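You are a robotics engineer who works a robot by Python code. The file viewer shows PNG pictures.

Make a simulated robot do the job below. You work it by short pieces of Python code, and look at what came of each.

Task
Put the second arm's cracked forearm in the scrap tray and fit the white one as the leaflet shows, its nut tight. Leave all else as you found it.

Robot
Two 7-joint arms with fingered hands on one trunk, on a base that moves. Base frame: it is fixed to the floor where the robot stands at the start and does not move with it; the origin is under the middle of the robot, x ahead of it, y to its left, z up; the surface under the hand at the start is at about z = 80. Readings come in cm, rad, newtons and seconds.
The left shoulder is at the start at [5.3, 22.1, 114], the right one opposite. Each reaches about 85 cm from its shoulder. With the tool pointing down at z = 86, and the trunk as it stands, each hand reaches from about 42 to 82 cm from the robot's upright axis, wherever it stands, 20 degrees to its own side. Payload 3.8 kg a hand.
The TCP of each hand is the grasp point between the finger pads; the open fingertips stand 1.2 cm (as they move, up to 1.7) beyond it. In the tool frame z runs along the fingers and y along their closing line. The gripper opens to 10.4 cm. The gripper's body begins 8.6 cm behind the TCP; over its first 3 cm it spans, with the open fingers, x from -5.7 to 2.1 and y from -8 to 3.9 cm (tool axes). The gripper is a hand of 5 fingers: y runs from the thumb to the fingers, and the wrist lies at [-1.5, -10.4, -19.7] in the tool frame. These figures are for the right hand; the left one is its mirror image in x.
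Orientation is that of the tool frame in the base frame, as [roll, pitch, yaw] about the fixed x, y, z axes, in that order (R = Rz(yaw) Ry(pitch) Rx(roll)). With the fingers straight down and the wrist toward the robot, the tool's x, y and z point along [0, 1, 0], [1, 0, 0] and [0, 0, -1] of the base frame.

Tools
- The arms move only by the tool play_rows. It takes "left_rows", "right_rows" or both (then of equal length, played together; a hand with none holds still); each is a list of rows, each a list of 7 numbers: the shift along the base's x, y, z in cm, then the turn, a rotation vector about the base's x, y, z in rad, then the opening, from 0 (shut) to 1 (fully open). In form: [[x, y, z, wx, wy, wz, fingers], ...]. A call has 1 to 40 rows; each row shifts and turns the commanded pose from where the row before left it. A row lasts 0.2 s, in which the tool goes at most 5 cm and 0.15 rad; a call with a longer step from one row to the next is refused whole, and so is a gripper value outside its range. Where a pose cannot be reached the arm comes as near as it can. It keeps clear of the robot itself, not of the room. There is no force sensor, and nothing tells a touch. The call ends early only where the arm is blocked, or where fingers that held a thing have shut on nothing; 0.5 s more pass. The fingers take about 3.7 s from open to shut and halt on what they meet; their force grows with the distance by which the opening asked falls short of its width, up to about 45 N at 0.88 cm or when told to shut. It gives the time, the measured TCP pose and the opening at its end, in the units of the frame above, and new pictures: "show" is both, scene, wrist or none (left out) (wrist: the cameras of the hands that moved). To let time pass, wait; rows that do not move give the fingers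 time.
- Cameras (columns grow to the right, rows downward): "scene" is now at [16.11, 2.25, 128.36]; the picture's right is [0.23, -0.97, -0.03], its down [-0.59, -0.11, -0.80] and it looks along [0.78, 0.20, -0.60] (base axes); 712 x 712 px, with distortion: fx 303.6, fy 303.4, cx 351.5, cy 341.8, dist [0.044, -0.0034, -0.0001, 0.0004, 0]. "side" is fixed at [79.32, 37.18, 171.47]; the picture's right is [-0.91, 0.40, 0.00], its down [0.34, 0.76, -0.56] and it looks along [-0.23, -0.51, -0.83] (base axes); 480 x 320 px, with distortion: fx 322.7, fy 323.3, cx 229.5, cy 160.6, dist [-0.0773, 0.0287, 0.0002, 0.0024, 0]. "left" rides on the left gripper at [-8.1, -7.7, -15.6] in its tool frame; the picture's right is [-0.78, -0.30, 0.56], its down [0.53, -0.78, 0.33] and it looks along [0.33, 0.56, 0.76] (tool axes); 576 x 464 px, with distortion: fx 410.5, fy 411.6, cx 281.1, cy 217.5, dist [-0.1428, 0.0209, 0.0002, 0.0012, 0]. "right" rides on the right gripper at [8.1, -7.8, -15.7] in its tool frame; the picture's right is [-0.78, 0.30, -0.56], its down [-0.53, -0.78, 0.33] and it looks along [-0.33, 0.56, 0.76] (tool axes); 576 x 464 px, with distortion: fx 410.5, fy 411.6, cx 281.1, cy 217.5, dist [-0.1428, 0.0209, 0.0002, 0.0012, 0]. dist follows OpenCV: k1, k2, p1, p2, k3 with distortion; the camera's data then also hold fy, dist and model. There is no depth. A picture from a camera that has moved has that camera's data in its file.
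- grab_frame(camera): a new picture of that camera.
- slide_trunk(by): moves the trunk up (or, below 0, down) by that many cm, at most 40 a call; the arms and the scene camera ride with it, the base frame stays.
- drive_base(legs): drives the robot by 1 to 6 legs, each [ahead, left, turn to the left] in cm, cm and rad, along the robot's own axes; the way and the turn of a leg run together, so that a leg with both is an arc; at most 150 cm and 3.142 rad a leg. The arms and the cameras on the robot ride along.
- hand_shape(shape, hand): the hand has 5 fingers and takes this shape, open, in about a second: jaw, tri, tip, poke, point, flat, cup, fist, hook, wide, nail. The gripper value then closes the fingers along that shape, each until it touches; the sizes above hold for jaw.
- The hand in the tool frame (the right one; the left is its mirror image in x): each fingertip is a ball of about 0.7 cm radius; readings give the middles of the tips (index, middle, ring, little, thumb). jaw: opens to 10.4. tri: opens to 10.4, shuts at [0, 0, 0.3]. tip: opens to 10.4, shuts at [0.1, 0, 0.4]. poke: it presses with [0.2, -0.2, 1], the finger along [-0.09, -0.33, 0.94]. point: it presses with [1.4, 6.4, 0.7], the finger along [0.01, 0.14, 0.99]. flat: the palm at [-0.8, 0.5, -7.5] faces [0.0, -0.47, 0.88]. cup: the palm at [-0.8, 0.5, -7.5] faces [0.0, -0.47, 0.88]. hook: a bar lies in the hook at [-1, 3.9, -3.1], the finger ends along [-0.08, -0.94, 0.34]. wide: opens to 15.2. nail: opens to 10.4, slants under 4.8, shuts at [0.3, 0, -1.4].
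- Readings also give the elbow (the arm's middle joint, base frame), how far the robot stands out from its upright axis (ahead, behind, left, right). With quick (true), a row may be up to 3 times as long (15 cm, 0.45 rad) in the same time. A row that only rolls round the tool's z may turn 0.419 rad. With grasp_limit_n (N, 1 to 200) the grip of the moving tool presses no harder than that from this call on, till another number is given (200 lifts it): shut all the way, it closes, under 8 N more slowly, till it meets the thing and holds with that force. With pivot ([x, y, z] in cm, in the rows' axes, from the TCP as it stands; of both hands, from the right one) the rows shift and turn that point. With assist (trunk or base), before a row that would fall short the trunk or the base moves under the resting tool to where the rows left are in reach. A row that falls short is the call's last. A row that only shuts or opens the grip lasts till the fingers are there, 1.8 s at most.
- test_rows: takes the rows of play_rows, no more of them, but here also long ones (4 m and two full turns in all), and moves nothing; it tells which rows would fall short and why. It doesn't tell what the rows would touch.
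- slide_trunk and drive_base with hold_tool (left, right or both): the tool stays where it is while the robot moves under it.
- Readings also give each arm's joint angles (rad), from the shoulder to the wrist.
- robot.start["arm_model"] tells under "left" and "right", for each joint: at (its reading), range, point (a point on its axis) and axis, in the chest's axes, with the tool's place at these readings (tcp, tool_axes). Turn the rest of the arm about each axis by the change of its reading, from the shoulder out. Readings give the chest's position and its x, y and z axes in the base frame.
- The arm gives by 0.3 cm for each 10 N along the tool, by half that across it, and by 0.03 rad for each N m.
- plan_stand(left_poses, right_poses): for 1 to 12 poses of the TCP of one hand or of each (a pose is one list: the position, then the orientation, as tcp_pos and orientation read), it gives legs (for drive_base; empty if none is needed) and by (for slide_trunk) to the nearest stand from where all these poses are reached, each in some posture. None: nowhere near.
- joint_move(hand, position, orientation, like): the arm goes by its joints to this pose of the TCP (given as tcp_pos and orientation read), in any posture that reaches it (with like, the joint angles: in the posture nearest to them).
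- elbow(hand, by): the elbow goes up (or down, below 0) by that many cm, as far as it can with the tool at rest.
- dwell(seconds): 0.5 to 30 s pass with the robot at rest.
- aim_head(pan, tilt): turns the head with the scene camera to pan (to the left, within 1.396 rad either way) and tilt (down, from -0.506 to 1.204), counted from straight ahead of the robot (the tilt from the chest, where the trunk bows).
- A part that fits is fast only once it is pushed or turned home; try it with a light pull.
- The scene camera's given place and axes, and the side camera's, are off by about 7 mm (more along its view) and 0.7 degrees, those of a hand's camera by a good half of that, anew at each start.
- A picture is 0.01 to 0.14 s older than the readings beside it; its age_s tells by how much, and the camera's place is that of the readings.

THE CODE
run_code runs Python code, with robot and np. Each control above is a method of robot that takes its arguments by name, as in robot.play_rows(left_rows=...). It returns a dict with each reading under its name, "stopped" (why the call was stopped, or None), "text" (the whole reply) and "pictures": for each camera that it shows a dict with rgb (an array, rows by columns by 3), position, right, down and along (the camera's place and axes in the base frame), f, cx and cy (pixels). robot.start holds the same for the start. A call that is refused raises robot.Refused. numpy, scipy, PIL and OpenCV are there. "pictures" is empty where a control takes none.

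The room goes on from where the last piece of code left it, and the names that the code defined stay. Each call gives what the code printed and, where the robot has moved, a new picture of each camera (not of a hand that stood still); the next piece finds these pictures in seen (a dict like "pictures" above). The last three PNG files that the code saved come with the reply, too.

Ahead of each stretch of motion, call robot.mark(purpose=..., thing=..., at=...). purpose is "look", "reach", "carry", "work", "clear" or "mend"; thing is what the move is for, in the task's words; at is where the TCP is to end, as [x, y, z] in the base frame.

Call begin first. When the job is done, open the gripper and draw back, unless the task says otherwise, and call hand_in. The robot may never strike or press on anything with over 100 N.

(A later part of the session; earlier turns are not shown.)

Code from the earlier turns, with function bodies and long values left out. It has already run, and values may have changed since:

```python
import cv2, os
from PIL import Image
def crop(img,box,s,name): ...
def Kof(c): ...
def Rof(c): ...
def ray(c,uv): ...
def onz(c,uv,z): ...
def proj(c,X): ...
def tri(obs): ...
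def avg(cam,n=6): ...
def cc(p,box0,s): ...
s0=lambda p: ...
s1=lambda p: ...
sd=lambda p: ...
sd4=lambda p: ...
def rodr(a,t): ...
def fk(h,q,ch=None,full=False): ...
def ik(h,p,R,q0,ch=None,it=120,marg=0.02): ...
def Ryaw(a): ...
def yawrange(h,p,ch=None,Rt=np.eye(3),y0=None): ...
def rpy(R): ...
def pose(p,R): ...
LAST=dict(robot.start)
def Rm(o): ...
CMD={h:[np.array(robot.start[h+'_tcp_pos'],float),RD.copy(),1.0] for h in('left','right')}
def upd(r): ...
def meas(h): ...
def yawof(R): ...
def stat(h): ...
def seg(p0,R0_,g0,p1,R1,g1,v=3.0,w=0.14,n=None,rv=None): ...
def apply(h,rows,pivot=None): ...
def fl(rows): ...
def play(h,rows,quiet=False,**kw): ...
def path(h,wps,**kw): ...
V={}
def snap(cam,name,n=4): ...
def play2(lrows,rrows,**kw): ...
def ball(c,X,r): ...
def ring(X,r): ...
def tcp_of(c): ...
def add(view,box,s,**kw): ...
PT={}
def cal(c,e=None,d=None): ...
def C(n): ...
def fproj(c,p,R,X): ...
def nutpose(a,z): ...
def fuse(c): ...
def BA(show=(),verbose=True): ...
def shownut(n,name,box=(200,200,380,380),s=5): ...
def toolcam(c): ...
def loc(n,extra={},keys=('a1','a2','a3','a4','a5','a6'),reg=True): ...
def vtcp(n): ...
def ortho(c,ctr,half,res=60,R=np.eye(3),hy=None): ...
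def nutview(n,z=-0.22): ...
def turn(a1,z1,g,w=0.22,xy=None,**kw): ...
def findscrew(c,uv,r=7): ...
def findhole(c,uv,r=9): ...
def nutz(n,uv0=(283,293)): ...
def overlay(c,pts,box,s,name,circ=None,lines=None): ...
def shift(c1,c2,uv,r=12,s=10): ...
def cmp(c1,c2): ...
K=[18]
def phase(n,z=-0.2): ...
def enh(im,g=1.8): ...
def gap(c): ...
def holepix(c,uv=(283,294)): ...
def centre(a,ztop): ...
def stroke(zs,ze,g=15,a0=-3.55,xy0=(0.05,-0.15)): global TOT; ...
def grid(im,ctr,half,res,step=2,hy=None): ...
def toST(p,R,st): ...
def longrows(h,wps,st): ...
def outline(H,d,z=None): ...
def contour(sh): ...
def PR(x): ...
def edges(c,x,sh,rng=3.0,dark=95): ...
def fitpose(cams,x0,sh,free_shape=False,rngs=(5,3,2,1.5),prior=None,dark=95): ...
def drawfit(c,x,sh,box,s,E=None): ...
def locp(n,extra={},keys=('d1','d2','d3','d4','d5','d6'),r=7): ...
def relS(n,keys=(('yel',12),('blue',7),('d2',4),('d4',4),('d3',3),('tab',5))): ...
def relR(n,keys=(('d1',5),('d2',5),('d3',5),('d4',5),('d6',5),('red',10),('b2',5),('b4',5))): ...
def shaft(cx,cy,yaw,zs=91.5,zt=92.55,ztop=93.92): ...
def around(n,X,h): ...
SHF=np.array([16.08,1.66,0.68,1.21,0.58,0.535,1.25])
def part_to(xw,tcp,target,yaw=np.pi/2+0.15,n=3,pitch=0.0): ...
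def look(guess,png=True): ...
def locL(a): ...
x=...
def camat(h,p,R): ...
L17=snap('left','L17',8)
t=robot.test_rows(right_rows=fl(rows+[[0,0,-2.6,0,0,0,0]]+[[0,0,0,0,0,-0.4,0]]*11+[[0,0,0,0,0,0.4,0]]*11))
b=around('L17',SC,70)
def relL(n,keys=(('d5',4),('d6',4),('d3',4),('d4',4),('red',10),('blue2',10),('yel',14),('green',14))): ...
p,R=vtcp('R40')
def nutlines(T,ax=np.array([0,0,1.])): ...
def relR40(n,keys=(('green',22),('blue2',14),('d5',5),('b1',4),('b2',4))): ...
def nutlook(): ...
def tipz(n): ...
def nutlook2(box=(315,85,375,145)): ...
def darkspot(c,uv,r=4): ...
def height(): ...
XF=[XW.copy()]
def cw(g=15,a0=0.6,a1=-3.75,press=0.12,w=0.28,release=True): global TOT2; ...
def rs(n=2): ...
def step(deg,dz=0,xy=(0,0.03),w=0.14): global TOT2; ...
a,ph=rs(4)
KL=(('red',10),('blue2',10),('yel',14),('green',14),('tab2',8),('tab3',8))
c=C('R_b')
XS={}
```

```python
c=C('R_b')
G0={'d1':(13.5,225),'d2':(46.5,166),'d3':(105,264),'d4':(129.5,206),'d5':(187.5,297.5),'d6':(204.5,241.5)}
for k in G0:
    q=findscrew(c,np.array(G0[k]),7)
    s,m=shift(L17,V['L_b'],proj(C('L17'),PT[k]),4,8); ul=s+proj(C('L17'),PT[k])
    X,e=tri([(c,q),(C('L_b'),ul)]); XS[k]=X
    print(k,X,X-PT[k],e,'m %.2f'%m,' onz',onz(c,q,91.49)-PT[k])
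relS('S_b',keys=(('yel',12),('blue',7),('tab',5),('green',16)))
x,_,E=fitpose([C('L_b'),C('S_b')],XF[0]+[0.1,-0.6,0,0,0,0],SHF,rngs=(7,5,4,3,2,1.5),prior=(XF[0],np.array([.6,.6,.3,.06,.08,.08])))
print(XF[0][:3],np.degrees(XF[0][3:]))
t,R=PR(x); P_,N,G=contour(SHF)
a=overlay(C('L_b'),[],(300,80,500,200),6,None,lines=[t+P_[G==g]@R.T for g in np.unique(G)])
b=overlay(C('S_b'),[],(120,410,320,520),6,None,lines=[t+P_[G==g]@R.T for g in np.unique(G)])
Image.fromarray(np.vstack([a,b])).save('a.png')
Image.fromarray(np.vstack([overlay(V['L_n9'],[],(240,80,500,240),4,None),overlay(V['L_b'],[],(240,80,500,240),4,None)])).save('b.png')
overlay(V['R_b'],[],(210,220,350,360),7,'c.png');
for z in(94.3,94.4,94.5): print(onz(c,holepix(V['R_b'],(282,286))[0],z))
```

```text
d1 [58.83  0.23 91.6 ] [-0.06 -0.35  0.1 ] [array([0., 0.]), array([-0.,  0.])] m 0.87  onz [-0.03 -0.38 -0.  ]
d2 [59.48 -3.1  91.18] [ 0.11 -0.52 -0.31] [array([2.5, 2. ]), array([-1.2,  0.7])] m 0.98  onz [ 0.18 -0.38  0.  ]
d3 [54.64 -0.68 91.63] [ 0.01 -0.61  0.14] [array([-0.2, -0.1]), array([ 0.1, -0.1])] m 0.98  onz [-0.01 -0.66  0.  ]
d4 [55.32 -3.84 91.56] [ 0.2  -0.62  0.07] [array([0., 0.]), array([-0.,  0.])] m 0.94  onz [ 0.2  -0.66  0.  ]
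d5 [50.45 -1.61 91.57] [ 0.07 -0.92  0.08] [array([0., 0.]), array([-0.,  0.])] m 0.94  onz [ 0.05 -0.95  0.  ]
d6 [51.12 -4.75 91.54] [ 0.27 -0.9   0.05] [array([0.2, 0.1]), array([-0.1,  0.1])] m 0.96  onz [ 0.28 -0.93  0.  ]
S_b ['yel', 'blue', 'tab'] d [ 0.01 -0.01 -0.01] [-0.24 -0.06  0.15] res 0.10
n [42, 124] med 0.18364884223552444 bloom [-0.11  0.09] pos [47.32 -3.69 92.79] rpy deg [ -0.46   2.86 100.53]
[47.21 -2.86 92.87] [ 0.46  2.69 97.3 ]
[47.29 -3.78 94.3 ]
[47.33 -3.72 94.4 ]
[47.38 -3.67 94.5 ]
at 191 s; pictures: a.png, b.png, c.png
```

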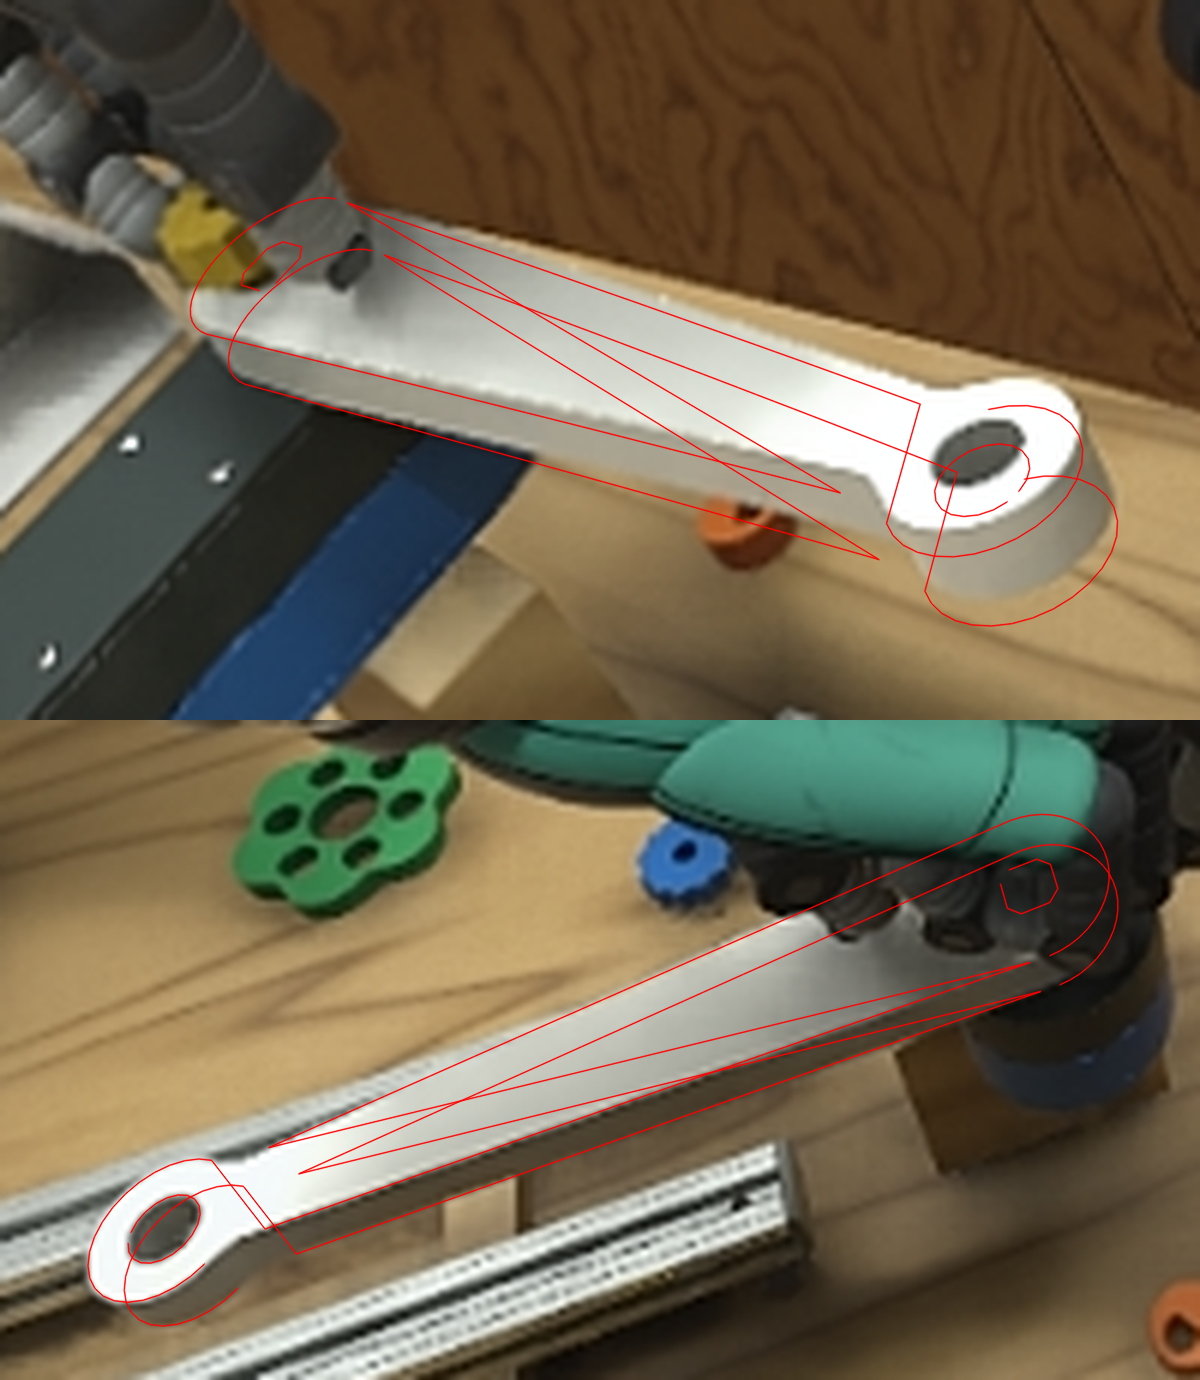

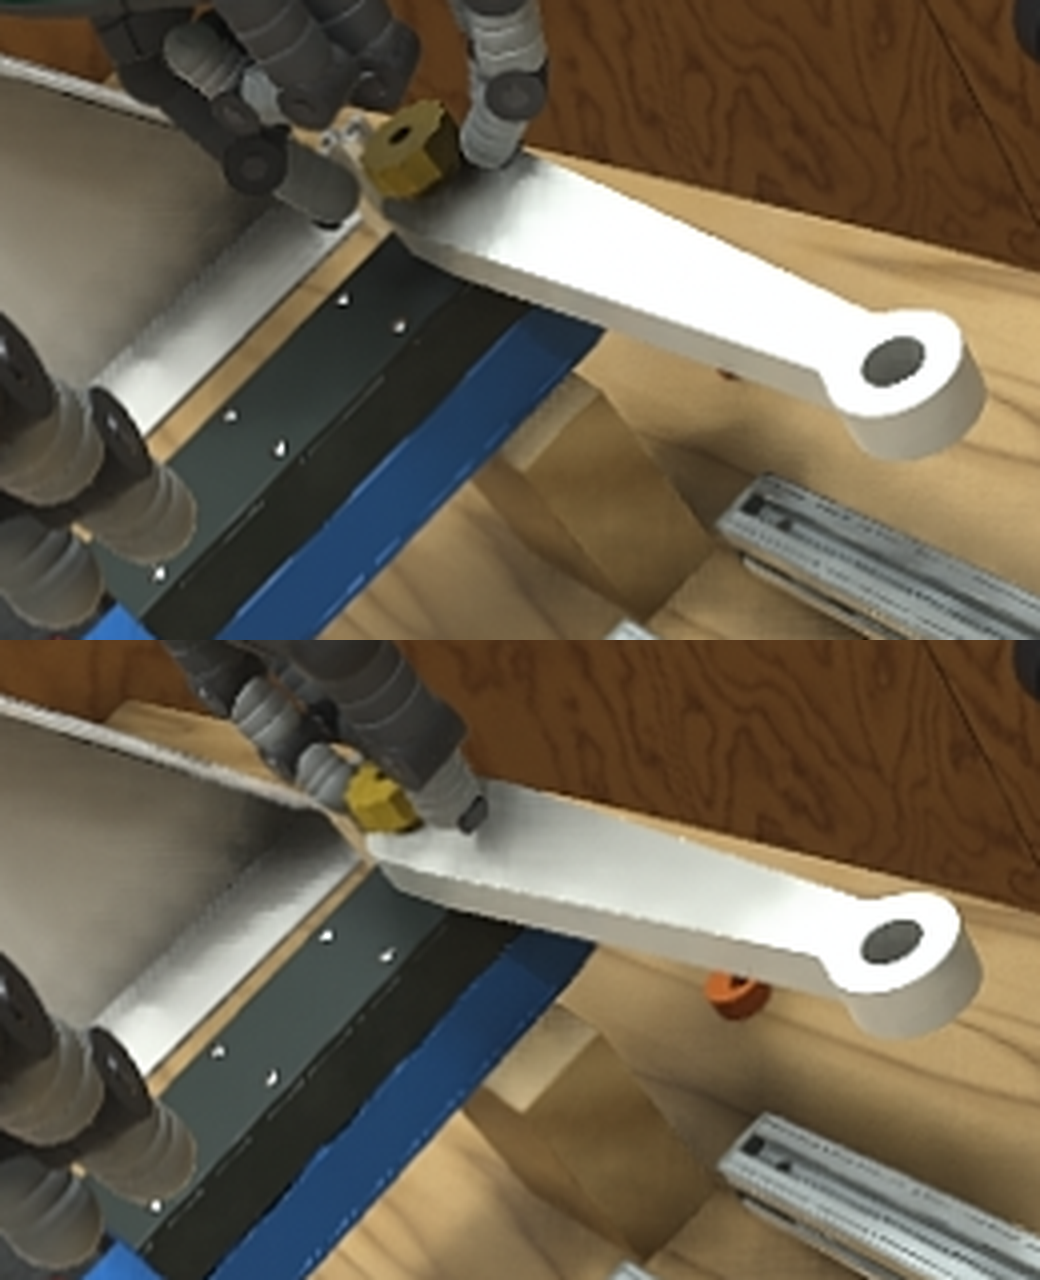

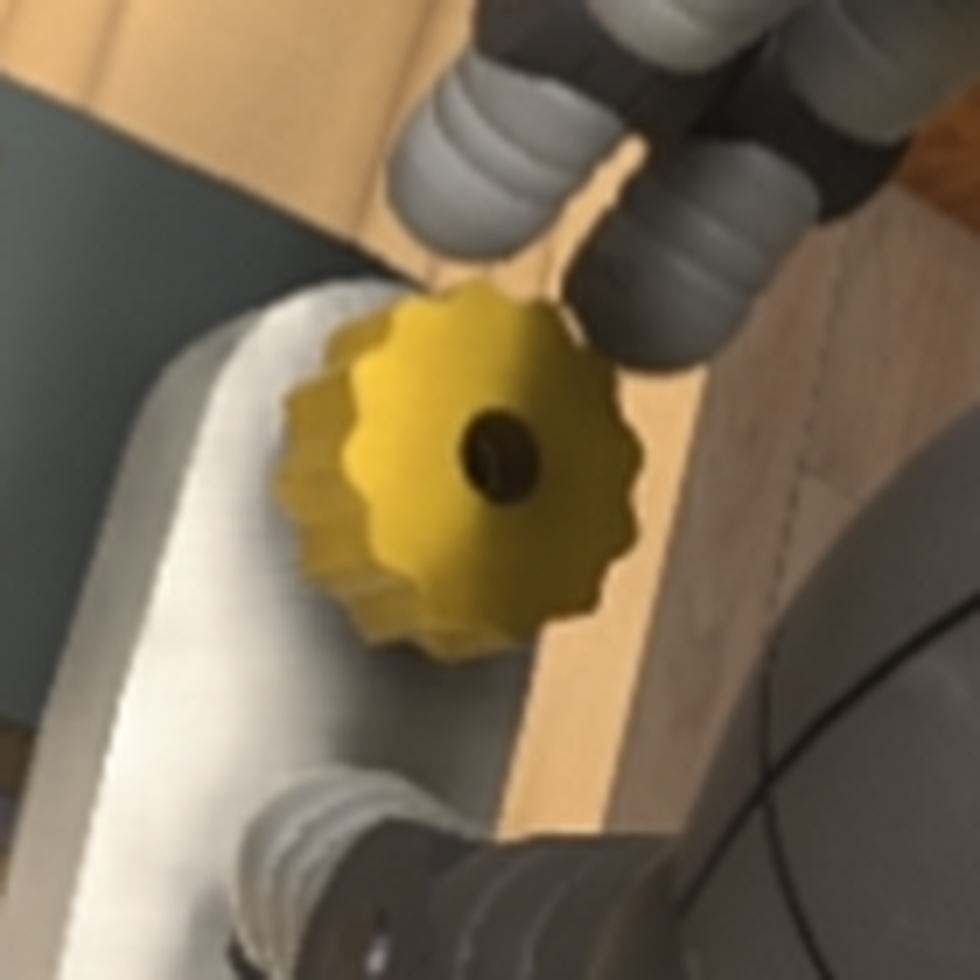

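```python
X,e=tri([(C('L_b'),np.array([462.5,155.])),(C('S_b'),np.array([146.7,494.2]))]); print(X,e)
d=X-np.array([47.33,-3.8,92.8]); print(np.linalg.norm(d),np.degrees(np.arctan2(d[1],d[0])),np.degrees(-d[2]/16))
x0=np.r_[47.33,-3.8,92.8,0,-d[2]/16,np.arctan2(d[1],d[0])]
x,_,E=fitpose([C('L_b'),C('S_b')],x0,SHF,rngs=(4,3,2,1.5),prior=(x0,np.array([.2,.2,.2,.03,.05,.05])))
for n in ('R_n9','Rc41','Rc42','Rc43','Rc44'):
    phase(n)
Image.fromarray(np.vstack([np.hstack([overlay(V[n],[],(210,210,360,370),3,None) for n in r]) for r in (('Rc41','Rc42','Rc43'),('Rc44','Rc45','R_b'))])).save('a.png')
for n in ('Rc39','Rc40','Rc41','Rc42','Rc43','Rc44','Rc45'):
    print(n,tcp_of(V[n])[0],yawof(tcp_of(V[n])[1]),V[n]['right_tips'][[0,1,4]].tolist())
```

```text
[44.24 11.99 92.25] [array([-0.3,  0.1]), array([-0.1,  0.2])]
16.098351881163104 101.06028100823875 1.9682577191062978
n [163, 122] med 0.1911664917343099 bloom [0.1  0.02] pos [47.32 -3.79 92.8 ] rpy deg [ -0.62   1.95 101.07]
R_n9 hole [282.63 291.92] [11.1 14.3] phase 6.0 yaw 145.0 world 1.0 amp 24.4
Rc41 hole [281.47 295.22] [11.4 14.3] phase 26.8 yaw 34.5 world 1.3 amp 19.3
Rc42 hole [278.45 289.73] [11.4 14.1] phase 28.1 yaw 34.5 world 2.6 amp 16.9
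Rc43 hole [278.79 290.01] [11.5 14.1] phase 5.0 yaw -65.8 world 29.2 amp 19.5
Rc44 hole [285.87 291.72] [10.2 18.2] phase 22.1 yaw -85.5 world 26.5 amp 9.6
Rc39 [47.33 -3.02 94.32] 0.6003800889004949 [[1.01, 1.55, 0.45], [-0.97, 1.57, 0.4], [-0.02, -1.69, 0.32]]
Rc40 [47.27 -2.81 94.13] 2.526515888645182 [[0.79, 1.5, 0.33], [-0.97, 1.57, 0.4], [0.07, -1.69, 0.17]]
Rc41 [47.32 -2.78 94.3 ] 0.6015292628907133 [[0.88, 2.44, 0.36], [-0.79, 2.58, 0.35], [0.04, -2.44, 0.34]]
Rc42 [47.28 -2.94 94.13] 0.6024662990223593 [[0.86, 1.65, 0.39], [-0.95, 1.29, 0.31], [-0.04, -1.73, 0.19]]
Rc43 [47.05 -2.9  94.03] -1.1479081830140225 [[1.04, 1.49, 0.33], [-0.82, 1.28, 0.34], [-0.22, -1.59, 0.19]]
Rc44 [46.99 -2.92 94.1 ] -1.49307560832299 [[0.72, 1.76, 0.42], [-0.97, 0.93, 0.21], [0.65, -1.52, 0.21]]
Rc45 [47.25 -2.82 94.05] -1.4938146487174802 [[0.92, 3.0, 0.37], [-0.81, 2.77, 0.43], [-0.04, -2.64, 0.31]]
at 191 s; pictures: a.png
```

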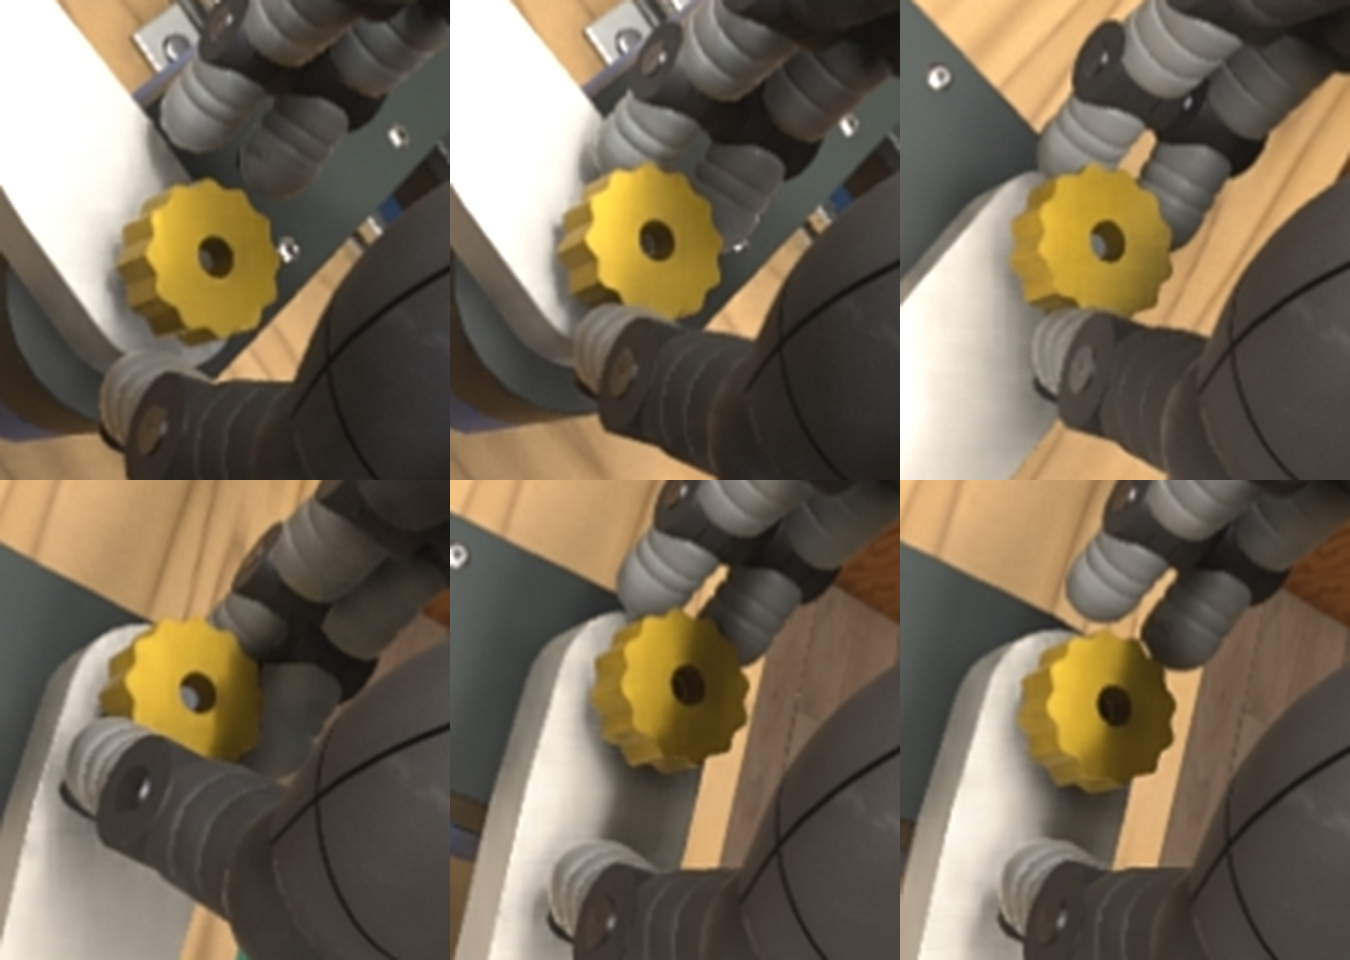

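```python
XF[0]=x
def phase(n,z=-0.2):
    tc=toolcam(V[n]); uv,a=holepix(V[n],(283,291))
    X=onz(tc,uv,z); im=V[n]['rgb'].astype(np.float32); y=(im[...,0]-im[...,2])/(im[...,0]+im[...,2]+10)
    A=np.radians(np.arange(-30,150,1.0)); acc=0
    for rad in(1.15,1.2,1.25):
        P_=X+rad*np.c_[-np.cos(A),np.sin(A),0*A]; q=proj(tc,P_).astype(np.float32)
        s=cv2.remap(y,q[None,:,0],q[None,:,1],cv2.INTER_LINEAR)[0]; acc+=((s-s.mean())*np.exp(12j*A)).sum()
    ph=np.degrees(np.angle(acc))/12%30; yw=np.degrees(yawof(tcp_of(V[n])[1]))
    print(n,'hole',uv,a,'phase %.1f yaw %.1f world %.1f amp %.1f'%(ph,yw,(ph+yw)%30,abs(acc)))
    return ph
phase('R_b',0.0)
robot.mark(purpose='mend',thing='yellow nut',at=[47.32,-3.8,94.2])
play('right',[[0.17,-0.58,-0.14,0,0,0,0.32]])
a,_=rs(); print(tcp_of(V[a])[0]); d=centre(a,94.36); print(d)
overlay(V[a],[],(210,220,350,360),6,'a.png');
```

```text
R_b hole [281.02 284.83] [11.1 13.9] phase 0.5 yaw -85.6 world 4.9 amp 26.9
right t 192.3 stop None pos [47.33 -3.86 94.35] err [ 0.02 -0.24 -0.01] rerr(mrad) [-1. -7.  1.] yaw -1.494 open 3.14
   q [1.946, -0.159, -1.731, 1.616, -1.47, 2.004, -0.18] elbow [39.03, -25.3, 119.97] chest [12.11, -3.22, 114.69] 
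   tips [[0.94, 2.23, 0.34], [-0.83, 2.39, 0.42], [-2.52, -0.73, -5.49], [-3.54, -0.94, -6.07], [0.05, -2.37, 0.39]]
Rc46 hole [280.19 295.63] [11.1 14.1] phase 0.4 yaw -85.5 world 4.9 amp 27.3
[47.3  -3.8  94.41]
  nut in tool [-0.06 -0.09  0.05] corr [-0.06  0.08 -0.  ] [11.1 14.1]
[-0.06  0.08]
at 192 s; pictures: scene, right, side, a.png
```

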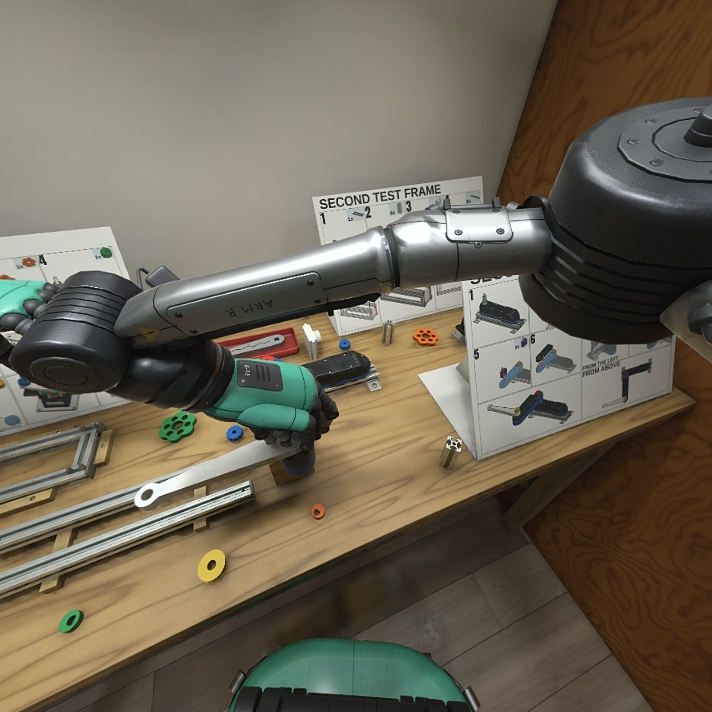

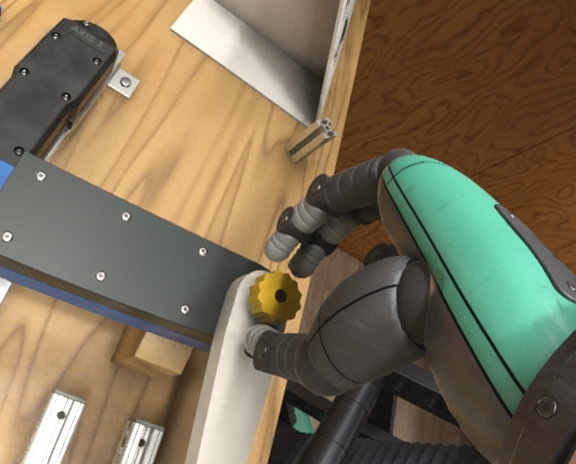

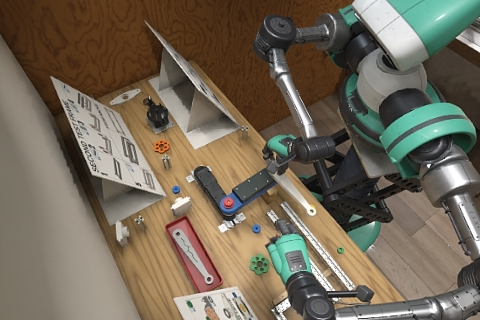

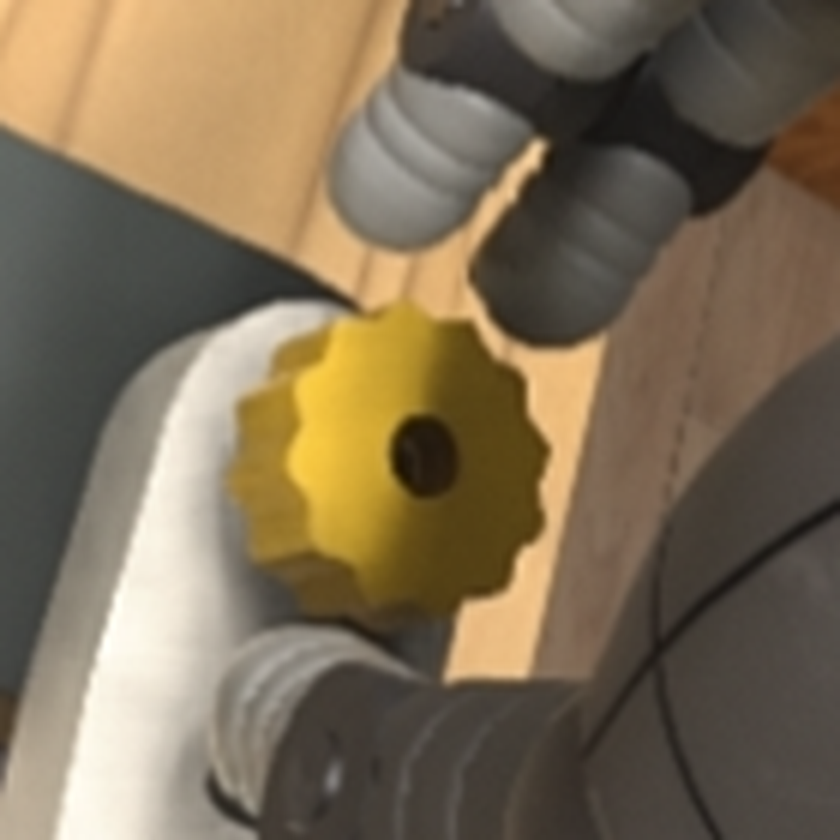

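```python
robot.mark(purpose='mend',thing='yellow nut and upper arm',at=[47.15,-2.7,94.2])
play('right',[[0,0,-0.14,0,0,0,0.3],[0]*6+[0.0]],grasp_limit_n=20)
a,_=rs(); print(tcp_of(V[a])[0])
t=np.array(LAST['right_fingertips'])
if abs(t[0,1]-t[1,1])<0.3 and abs(t[4,0])<0.25:
    play('right',[[-0.04,0.26,0,0,0,0,0]]*4)
    b,_=rs(); print(tcp_of(V[b])[0],CMD['right'][0])
    Image.fromarray(np.hstack([overlay(V[n],[],(210,220,350,360),4,None) for n in(a,b)])).save('a.png')
def armpos(n):
    fuse(V[n]); relL(n,keys=KL)
    o=[]
    for k in ('d3','d4','d5','d6'):
        s,m=shift(L17,V[n],proj(C('L17'),PT[k]),4,8); o.append((k,np.round(s+proj(C('L17'),PT[k])-proj(C(n),PT[k]),1),round(float(m),2)))
    print(o)
snap('left','L_c',4); armpos('L_c')
```

```text
right t 194.0 stop None pos [47.29 -3.8  94.22] err [-0.02 -0.18  0.  ] rerr(mrad) [-1. -7.  1.] yaw -1.494 open 1.77
   q [1.943, -0.161, -1.735, 1.614, -1.471, 2.002, -0.18] elbow [39.04, -24.86, 119.8] chest [12.11, -3.23, 114.69] 
   tips [[0.87, 1.51, 0.35], [-0.81, 1.62, 0.43], [-2.5, -0.72, -6.19], [-3.52, -0.76, -6.71], [0.09, -1.65, 0.36]]
Rc47 hole [284.79 293.67] [11.1 14.2] phase 1.4 yaw -85.5 world 5.9 amp 24.1
[47.27 -3.77 94.25]
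right t 195.3 stop None pos [47.27 -2.7  94.09] err [ 0.12 -0.12 -0.13] rerr(mrad) [-1. -7. -1.] yaw -1.496 open 1.8
   q [1.939, -0.195, -1.733, 1.583, -1.468, 2.005, -0.176] elbow [39.04, -24.66, 119.74] chest [12.1, -3.26, 114.69] 
   tips [[0.87, 1.51, 0.35], [-0.86, 1.63, 0.41], [-2.52, -0.36, -6.53], [-3.68, -0.5, -6.94], [0.09, -1.65, 0.36]]
Rc48 hole [285.01 293.96] [11.2 14.2] phase 28.9 yaw -85.6 world 3.2 amp 24.0
[47.29 -2.74 94.1 ] [47.15 -2.58 94.22]
L_c ['red', 'blue2', 'yel', 'green', 'tab2', 'tab3'] d [ 0.06 -0.03 -0.  ] [-0.51 -0.31  1.43] res 0.21
[('d3', array([-1.3, -1.5]), 0.94), ('d4', array([-1.3, -0.9]), 0.95), ('d5', array([-1.8, -1.5]), 0.91), ('d6', array([-1.8, -0.7]), 0.94)]
at 195 s; pictures: scene, right, side, a.png
```

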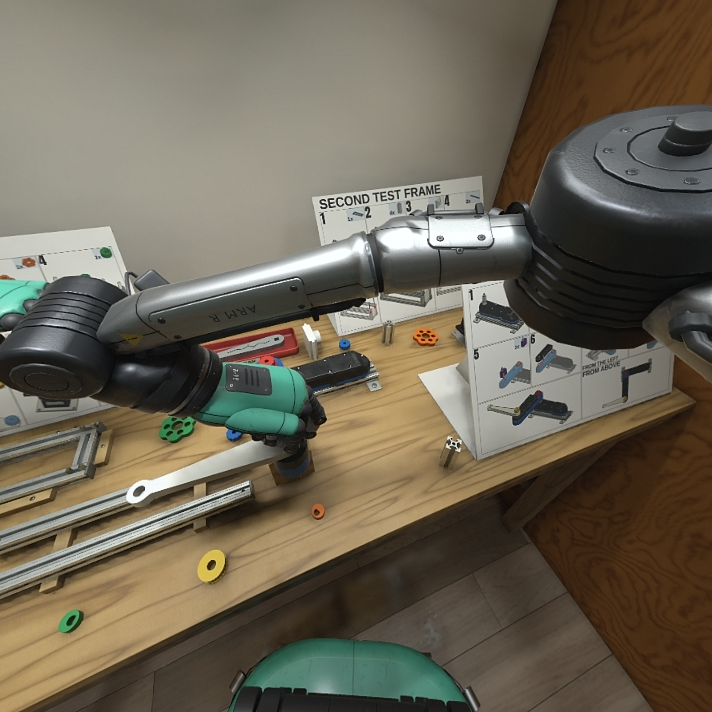

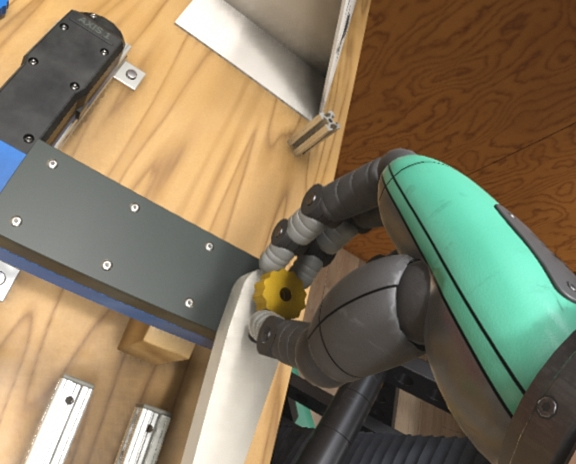

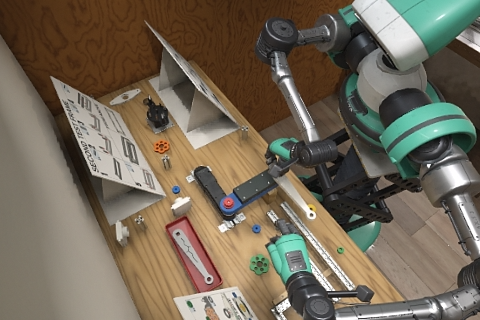

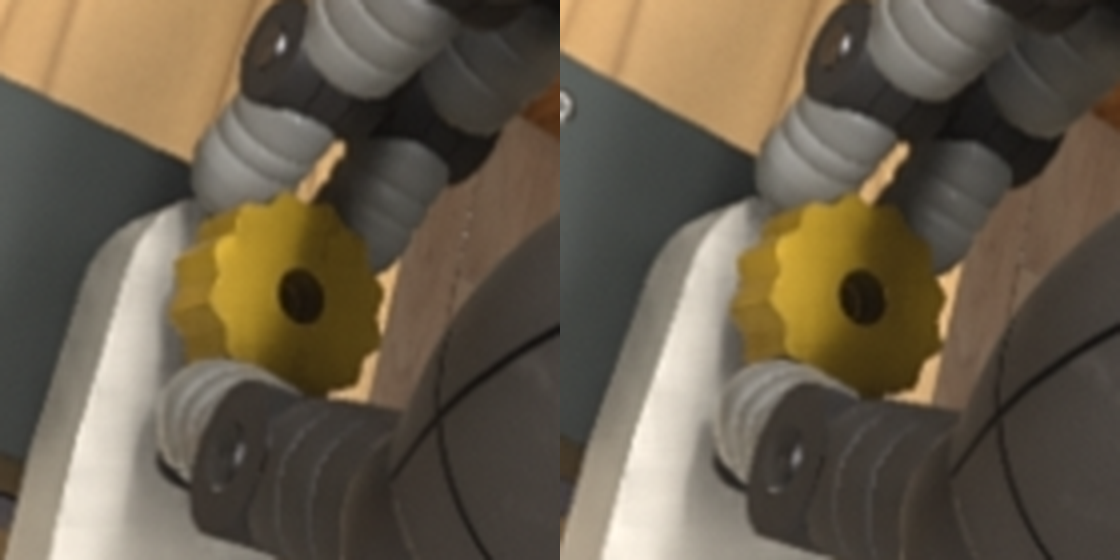

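```python
robot.mark(purpose='work',thing='yellow nut',at=[47.15,-2.7,94.2])
step(42,0,xy=(0,0.1),w=0.19)
overlay(V['Rc%d'%K[0]],[],(210,220,350,360),5,'a.png');
```

```text
Rc49 hole [285.58 293.96] [11.  14.3] phase 10.0 yaw -127.8 world 2.1 amp 18.5
   turns 3.91 tips x [ 0.94 -0.86 -0.1 ] open 1.82 tcp [47.22 -2.64 94.02] yaw err -0.004
at 197 s; pictures: scene, right, side, a.png
```

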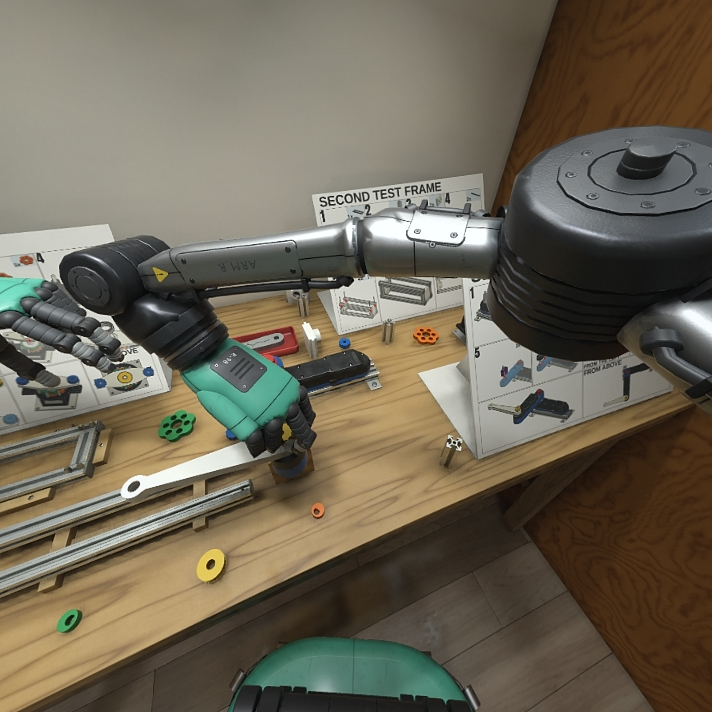

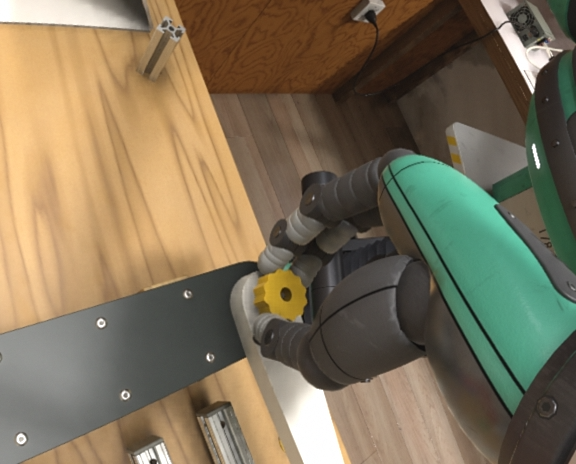

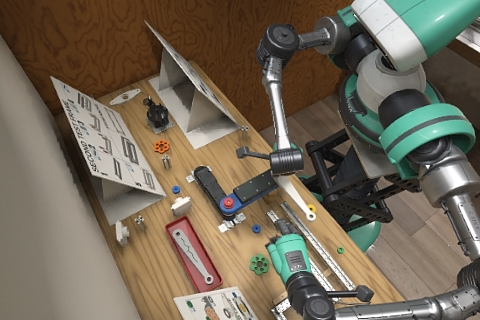

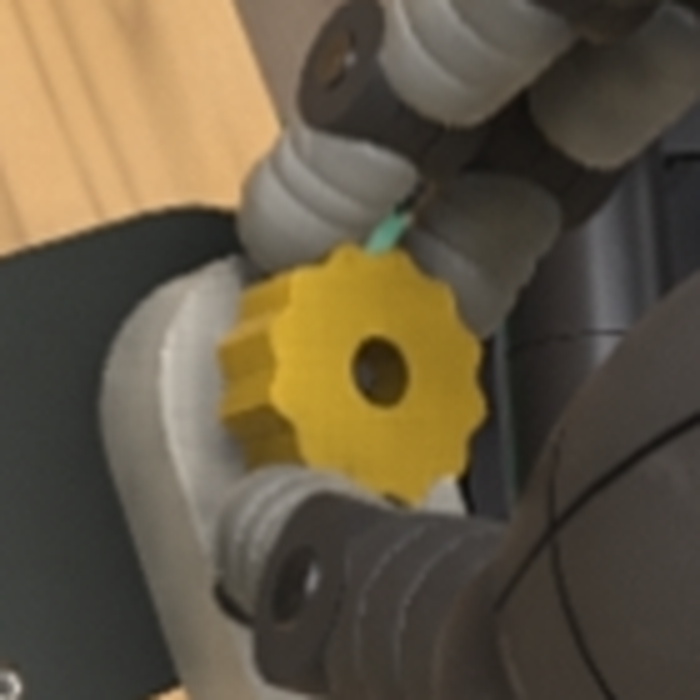

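```python
for n in ('Rc32','Rc33','Rc34','R_n7','Rc35','Rc36','Rc37','R_n8','Rc38','Rc39','Rc40','R_n9'):
    phase(n); print('    ',V[n]['right_tips'][[0,1,4],0])
def farm(tag):
    a,b='L_'+tag,'S_'+tag
    snap('left',a,4); snap('scene',b,4); armpos(a); relS(b,keys=(('yel',12),('blue',7),('tab',5),('green',16),('lf3',8)))
    x=XF[0].copy()
    best=None
    for dy in(0,-0.03,-0.06,0.03):
        x0=np.r_[47.2,-2.75,92.8,0,0.03,np.radians(98.5)+dy]
        xx,_,E=fitpose([C(a),C(b)],x0,SHF,rngs=(6,4,3,2,1.5),prior=(x0,np.array([.3,.3,.2,.03,.05,.05])))
        sc=sum(len(e[0]) for e in E)
        if best is None or sc>best[0]: best=(sc,xx)
    XF[0]=best[1]; print('best',best[1][:3],np.degrees(best[1][3:]))
farm('d')
overlay(V['L_d'],[],(280,70,500,200),5,'a.png');
```

```text
Rc32 hole [279.4  289.74] [11.3 14.1] phase 8.6 yaw 34.9 world 13.6 amp 19.7
     [ 0.89 -0.89 -0.08]
Rc33 hole [282.93 294.26] [11.2 14.1] phase 9.6 yaw 34.5 world 14.1 amp 15.3
     [ 0.95 -0.8   0.01]
Rc34 hole [284.52 294.09] [11.5 14.6] phase 14.3 yaw 144.9 world 9.2 amp 30.5
     [ 0.94 -0.95 -0.06]
R_n7 hole [286.58 294.6 ] [11.1 14.3] phase 15.4 yaw 145.3 world 10.7 amp 30.9
     [ 0.92 -0.92  0.02]
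Rc35 hole [279.49 288.84] [11.2 14. ] phase 5.6 yaw 34.9 world 10.6 amp 20.0
     [ 0.75 -0.92  0.02]
Rc36 hole [279.84 297.06] [11.4 13.9] phase 6.2 yaw 34.5 world 10.7 amp 15.5
     [ 0.9  -0.85 -0.05]
Rc37 hole [280.29 295.13] [11.4 14.7] phase 8.9 yaw 145.0 world 3.9 amp 30.4
     [ 0.9  -0.85  0.12]
R_n8 hole [283.48 293.01] [11.4 14.1] phase 7.9 yaw 145.1 world 3.0 amp 23.2
     [ 0.81 -0.93 -0.02]
Rc38 hole [277.52 290.79] [11.3 14.1] phase 27.9 yaw 34.5 world 2.5 amp 11.2
     [ 0.81 -0.93 -0.02]
Rc39 hole [281.28 291.  ] [11.2 13.9] phase 29.2 yaw 34.4 world 3.6 amp 17.8
     [ 1.01 -0.97 -0.02]
Rc40 hole [282.78 292.26] [11.  14.4] phase 6.4 yaw 144.8 world 1.2 amp 30.2
     [ 0.79 -0.97  0.07]
R_n9 hole [282.62 291.93] [11.1 14.1] phase 6.0 yaw 145.0 world 1.0 amp 24.4
     [ 0.88 -0.92  0.04]
L_d ['red', 'blue2', 'yel', 'green', 'tab2', 'tab3'] d [0.07 0.01 0.03] [-0.48 -0.71  1.46] res 0.15
[('d3', array([-0.7, -0.9]), 0.98), ('d4', array([-0.9, -0.9]), 0.92), ('d5', array([-0.4, -0.8]), 0.96), ('d6', array([-0.7, -0.6]), 0.94)]
S_d ['yel', 'blue', 'tab', 'green', 'lf3'] d [-0. -0. -0.] [-0.28  0.05  0.39] res 0.17
n [140, 131] med 0.15171888320425622 bloom [0.09 0.04] pos [47.06 -2.72 92.8 ] rpy deg [-0.56  0.92 96.57]
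n [140, 131] med 0.15435679815536135 bloom [0.09 0.04] pos [47.06 -2.72 92.8 ] rpy deg [-0.55  0.92 96.57]
n [140, 132] med 0.15300526951308402 bloom [0.09 0.04] pos [47.06 -2.72 92.8 ] rpy deg [-0.55  0.92 96.57]
n [140, 132] med 0.15364274082470233 bloom [0.09 0.04] pos [47.06 -2.72 92.8 ] rpy deg [-0.55  0.92 96.57]
best [47.06 -2.72 92.8 ] [-0.55  0.92 96.57]
at 197 s; pictures: a.png
```

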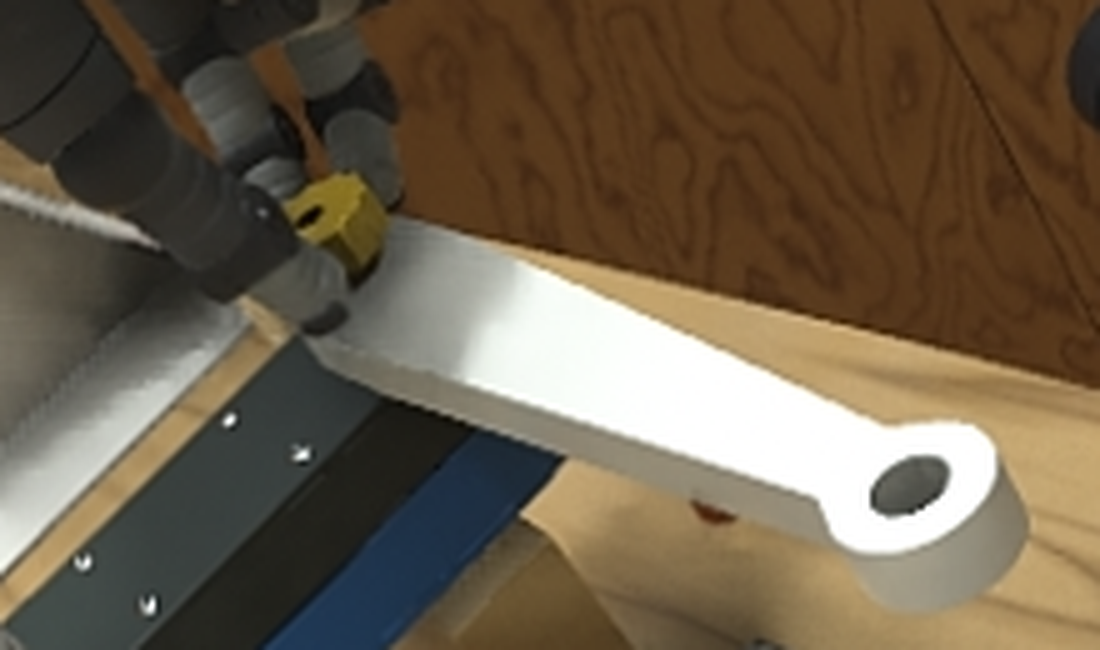

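```python
step(15,0.03,xy=(0,0.1),w=0.14)
farm('e')
```

```text
Rc50 hole [284.76 293.66] [11.  14.3] phase 7.0 yaw -142.4 world 14.5 amp 13.0
   turns 3.95 tips x [ 0.9  -0.86  0.04] open 1.75 tcp [47.19 -2.79 94.16] yaw err 0.003
L_e ['red', 'blue2', 'yel', 'green', 'tab2', 'tab3'] d [0.07 0.   0.03] [-0.59 -0.54  1.67] res 0.18
[('d3', array([-0.8, -0.6]), 0.94), ('d4', array([-0.7, -0.4]), 0.99), ('d5', array([-1.2, -0.8]), 0.96), ('d6', array([-0.8, -0.6]), 0.95)]
S_e ['yel', 'blue', 'tab', 'green', 'lf3'] d [ 0.01 -0.   -0.01] [-0.18 -0.08  0.47] res 0.10
n [147, 132] med 0.16450652224980009 bloom [0.1 0.1] pos [47.08 -2.75 92.84] rpy deg [ 0.21  0.25 96.12]
n [147, 131] med 0.16213781239045896 bloom [0.11 0.1 ] pos [47.08 -2.75 92.84] rpy deg [ 0.19  0.25 96.11]
n [147, 130] med 0.16253558423576042 bloom [0.11 0.1 ] pos [47.08 -2.75 92.84] rpy deg [ 0.18  0.25 96.11]
n [94, 60] med 0.2731637198132103 bloom [-0.04  0.15] pos [47.04 -2.94 92.82] rpy deg [54.05  2.76 97.36]
best [47.08 -2.75 92.84] [ 0.21  0.25 96.12]
at 197 s; pictures: scene, right, side
```

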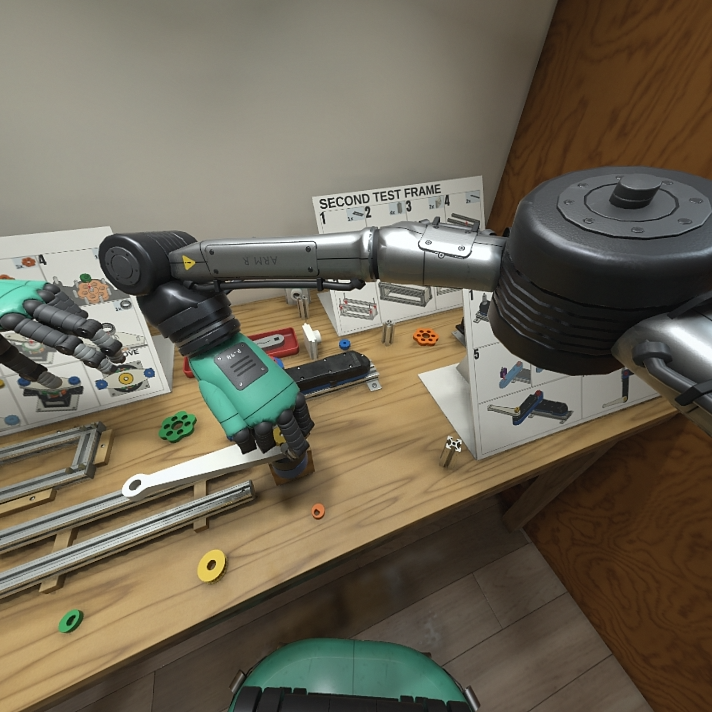

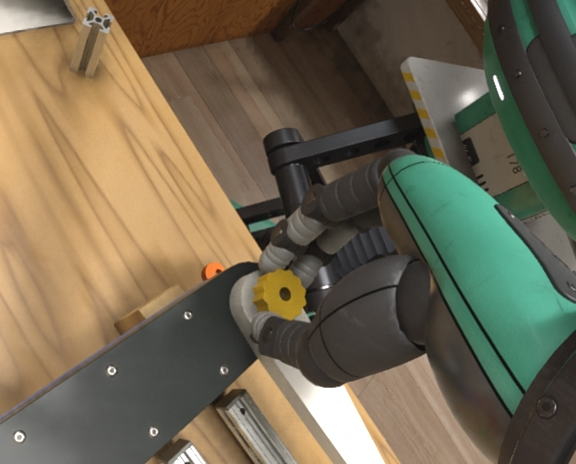

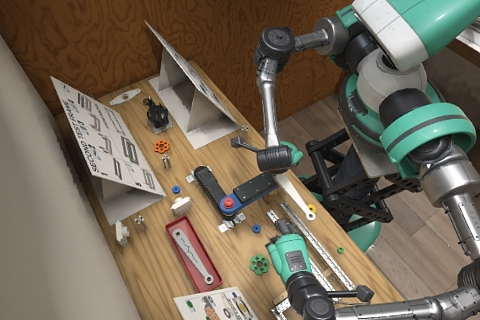

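```python
ph0=7.0
for dg in (18,18,18,18):
    ph=step(dg,0,xy=(0,0.1),w=0.16)
    lag=(ph-ph0+6)%30-6; ph0=ph; print('   lag',lag)
    t=np.array(LAST['right_fingertips'])
    if lag>10 or abs(t[4,0])>0.4: break
farm('f')
overlay(V['Rc%d'%K[0]],[],(210,220,350,360),5,'a.png');
```

```text
Rc51 hole [285.25 293.95] [10.9 14.3] phase 7.1 yaw -160.5 world 26.6 amp 24.9
   turns 4.00 tips x [ 0.78 -1.    0.04] open 1.67 tcp [47.23 -2.78 94.25] yaw err 0.001
   lag 0.11199030173469904
Rc52 hole [285.49 294.1 ] [11.7 14. ] phase 7.9 yaw -178.5 world 9.4 amp 24.6
   turns 4.05 tips x [ 0.78 -1.    0.04] open 1.67 tcp [47.2  -2.75 94.17] yaw err 0.002
   lag 0.827198026164166
Rc53 hole [287.04 294.21] [11.1 14.1] phase 15.3 yaw 163.5 world 28.8 amp 27.1
   turns 4.10 tips x [ 0.78 -1.   -0.36] open 1.64 tcp [47.16 -2.62 94.14] yaw err 0.002
   lag 7.378923266084902
Rc54 hole [286.96 293.65] [11.  14.1] phase 17.1 yaw 145.6 world 12.7 amp 32.8
   turns 4.15 tips x [ 0.78 -1.   -0.23] open 1.64 tcp [47.14 -2.63 94.07] yaw err 0.004
   lag 1.762537957696706
L_f ['red', 'blue2', 'yel', 'green', 'tab2', 'tab3'] d [ 0.05 -0.    0.01] [-0.42 -0.28  1.28] res 0.16
[('d3', array([-0.6,  0.2]), 0.94), ('d4', array([-0.1, -0.2]), 0.93), ('d5', array([-0.2,  0.4]), 0.95), ('d6', array([0.4, 0.3]), 0.95)]
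S_f ['yel', 'blue', 'tab', 'green', 'lf3'] d [ 0.   -0.   -0.01] [-0.28 -0.02  0.68] res 0.10
n [43, 50] med 0.5630428283996955 bloom [-0.06  0.05] pos [47.55 -2.85 92.96] rpy deg [12.47  2.63 98.69]
n [146, 115] med 0.16544110639111198 bloom [0.18 0.09] pos [47.15 -2.47 92.82] rpy deg [-0.03  0.   94.12]
n [146, 115] med 0.1667565134555575 bloom [0.18 0.09] pos [47.15 -2.47 92.82] rpy deg [-0.02  0.   94.12]
n [31, 45] med 0.33998506581737464 bloom [0.03 0.11] pos [47.91 -2.95 92.66] rpy deg [  5.87  -0.95 102.42]
best [47.15 -2.47 92.82] [-0.03  0.   94.12]
at 201 s; pictures: scene, right, side, a.png
```

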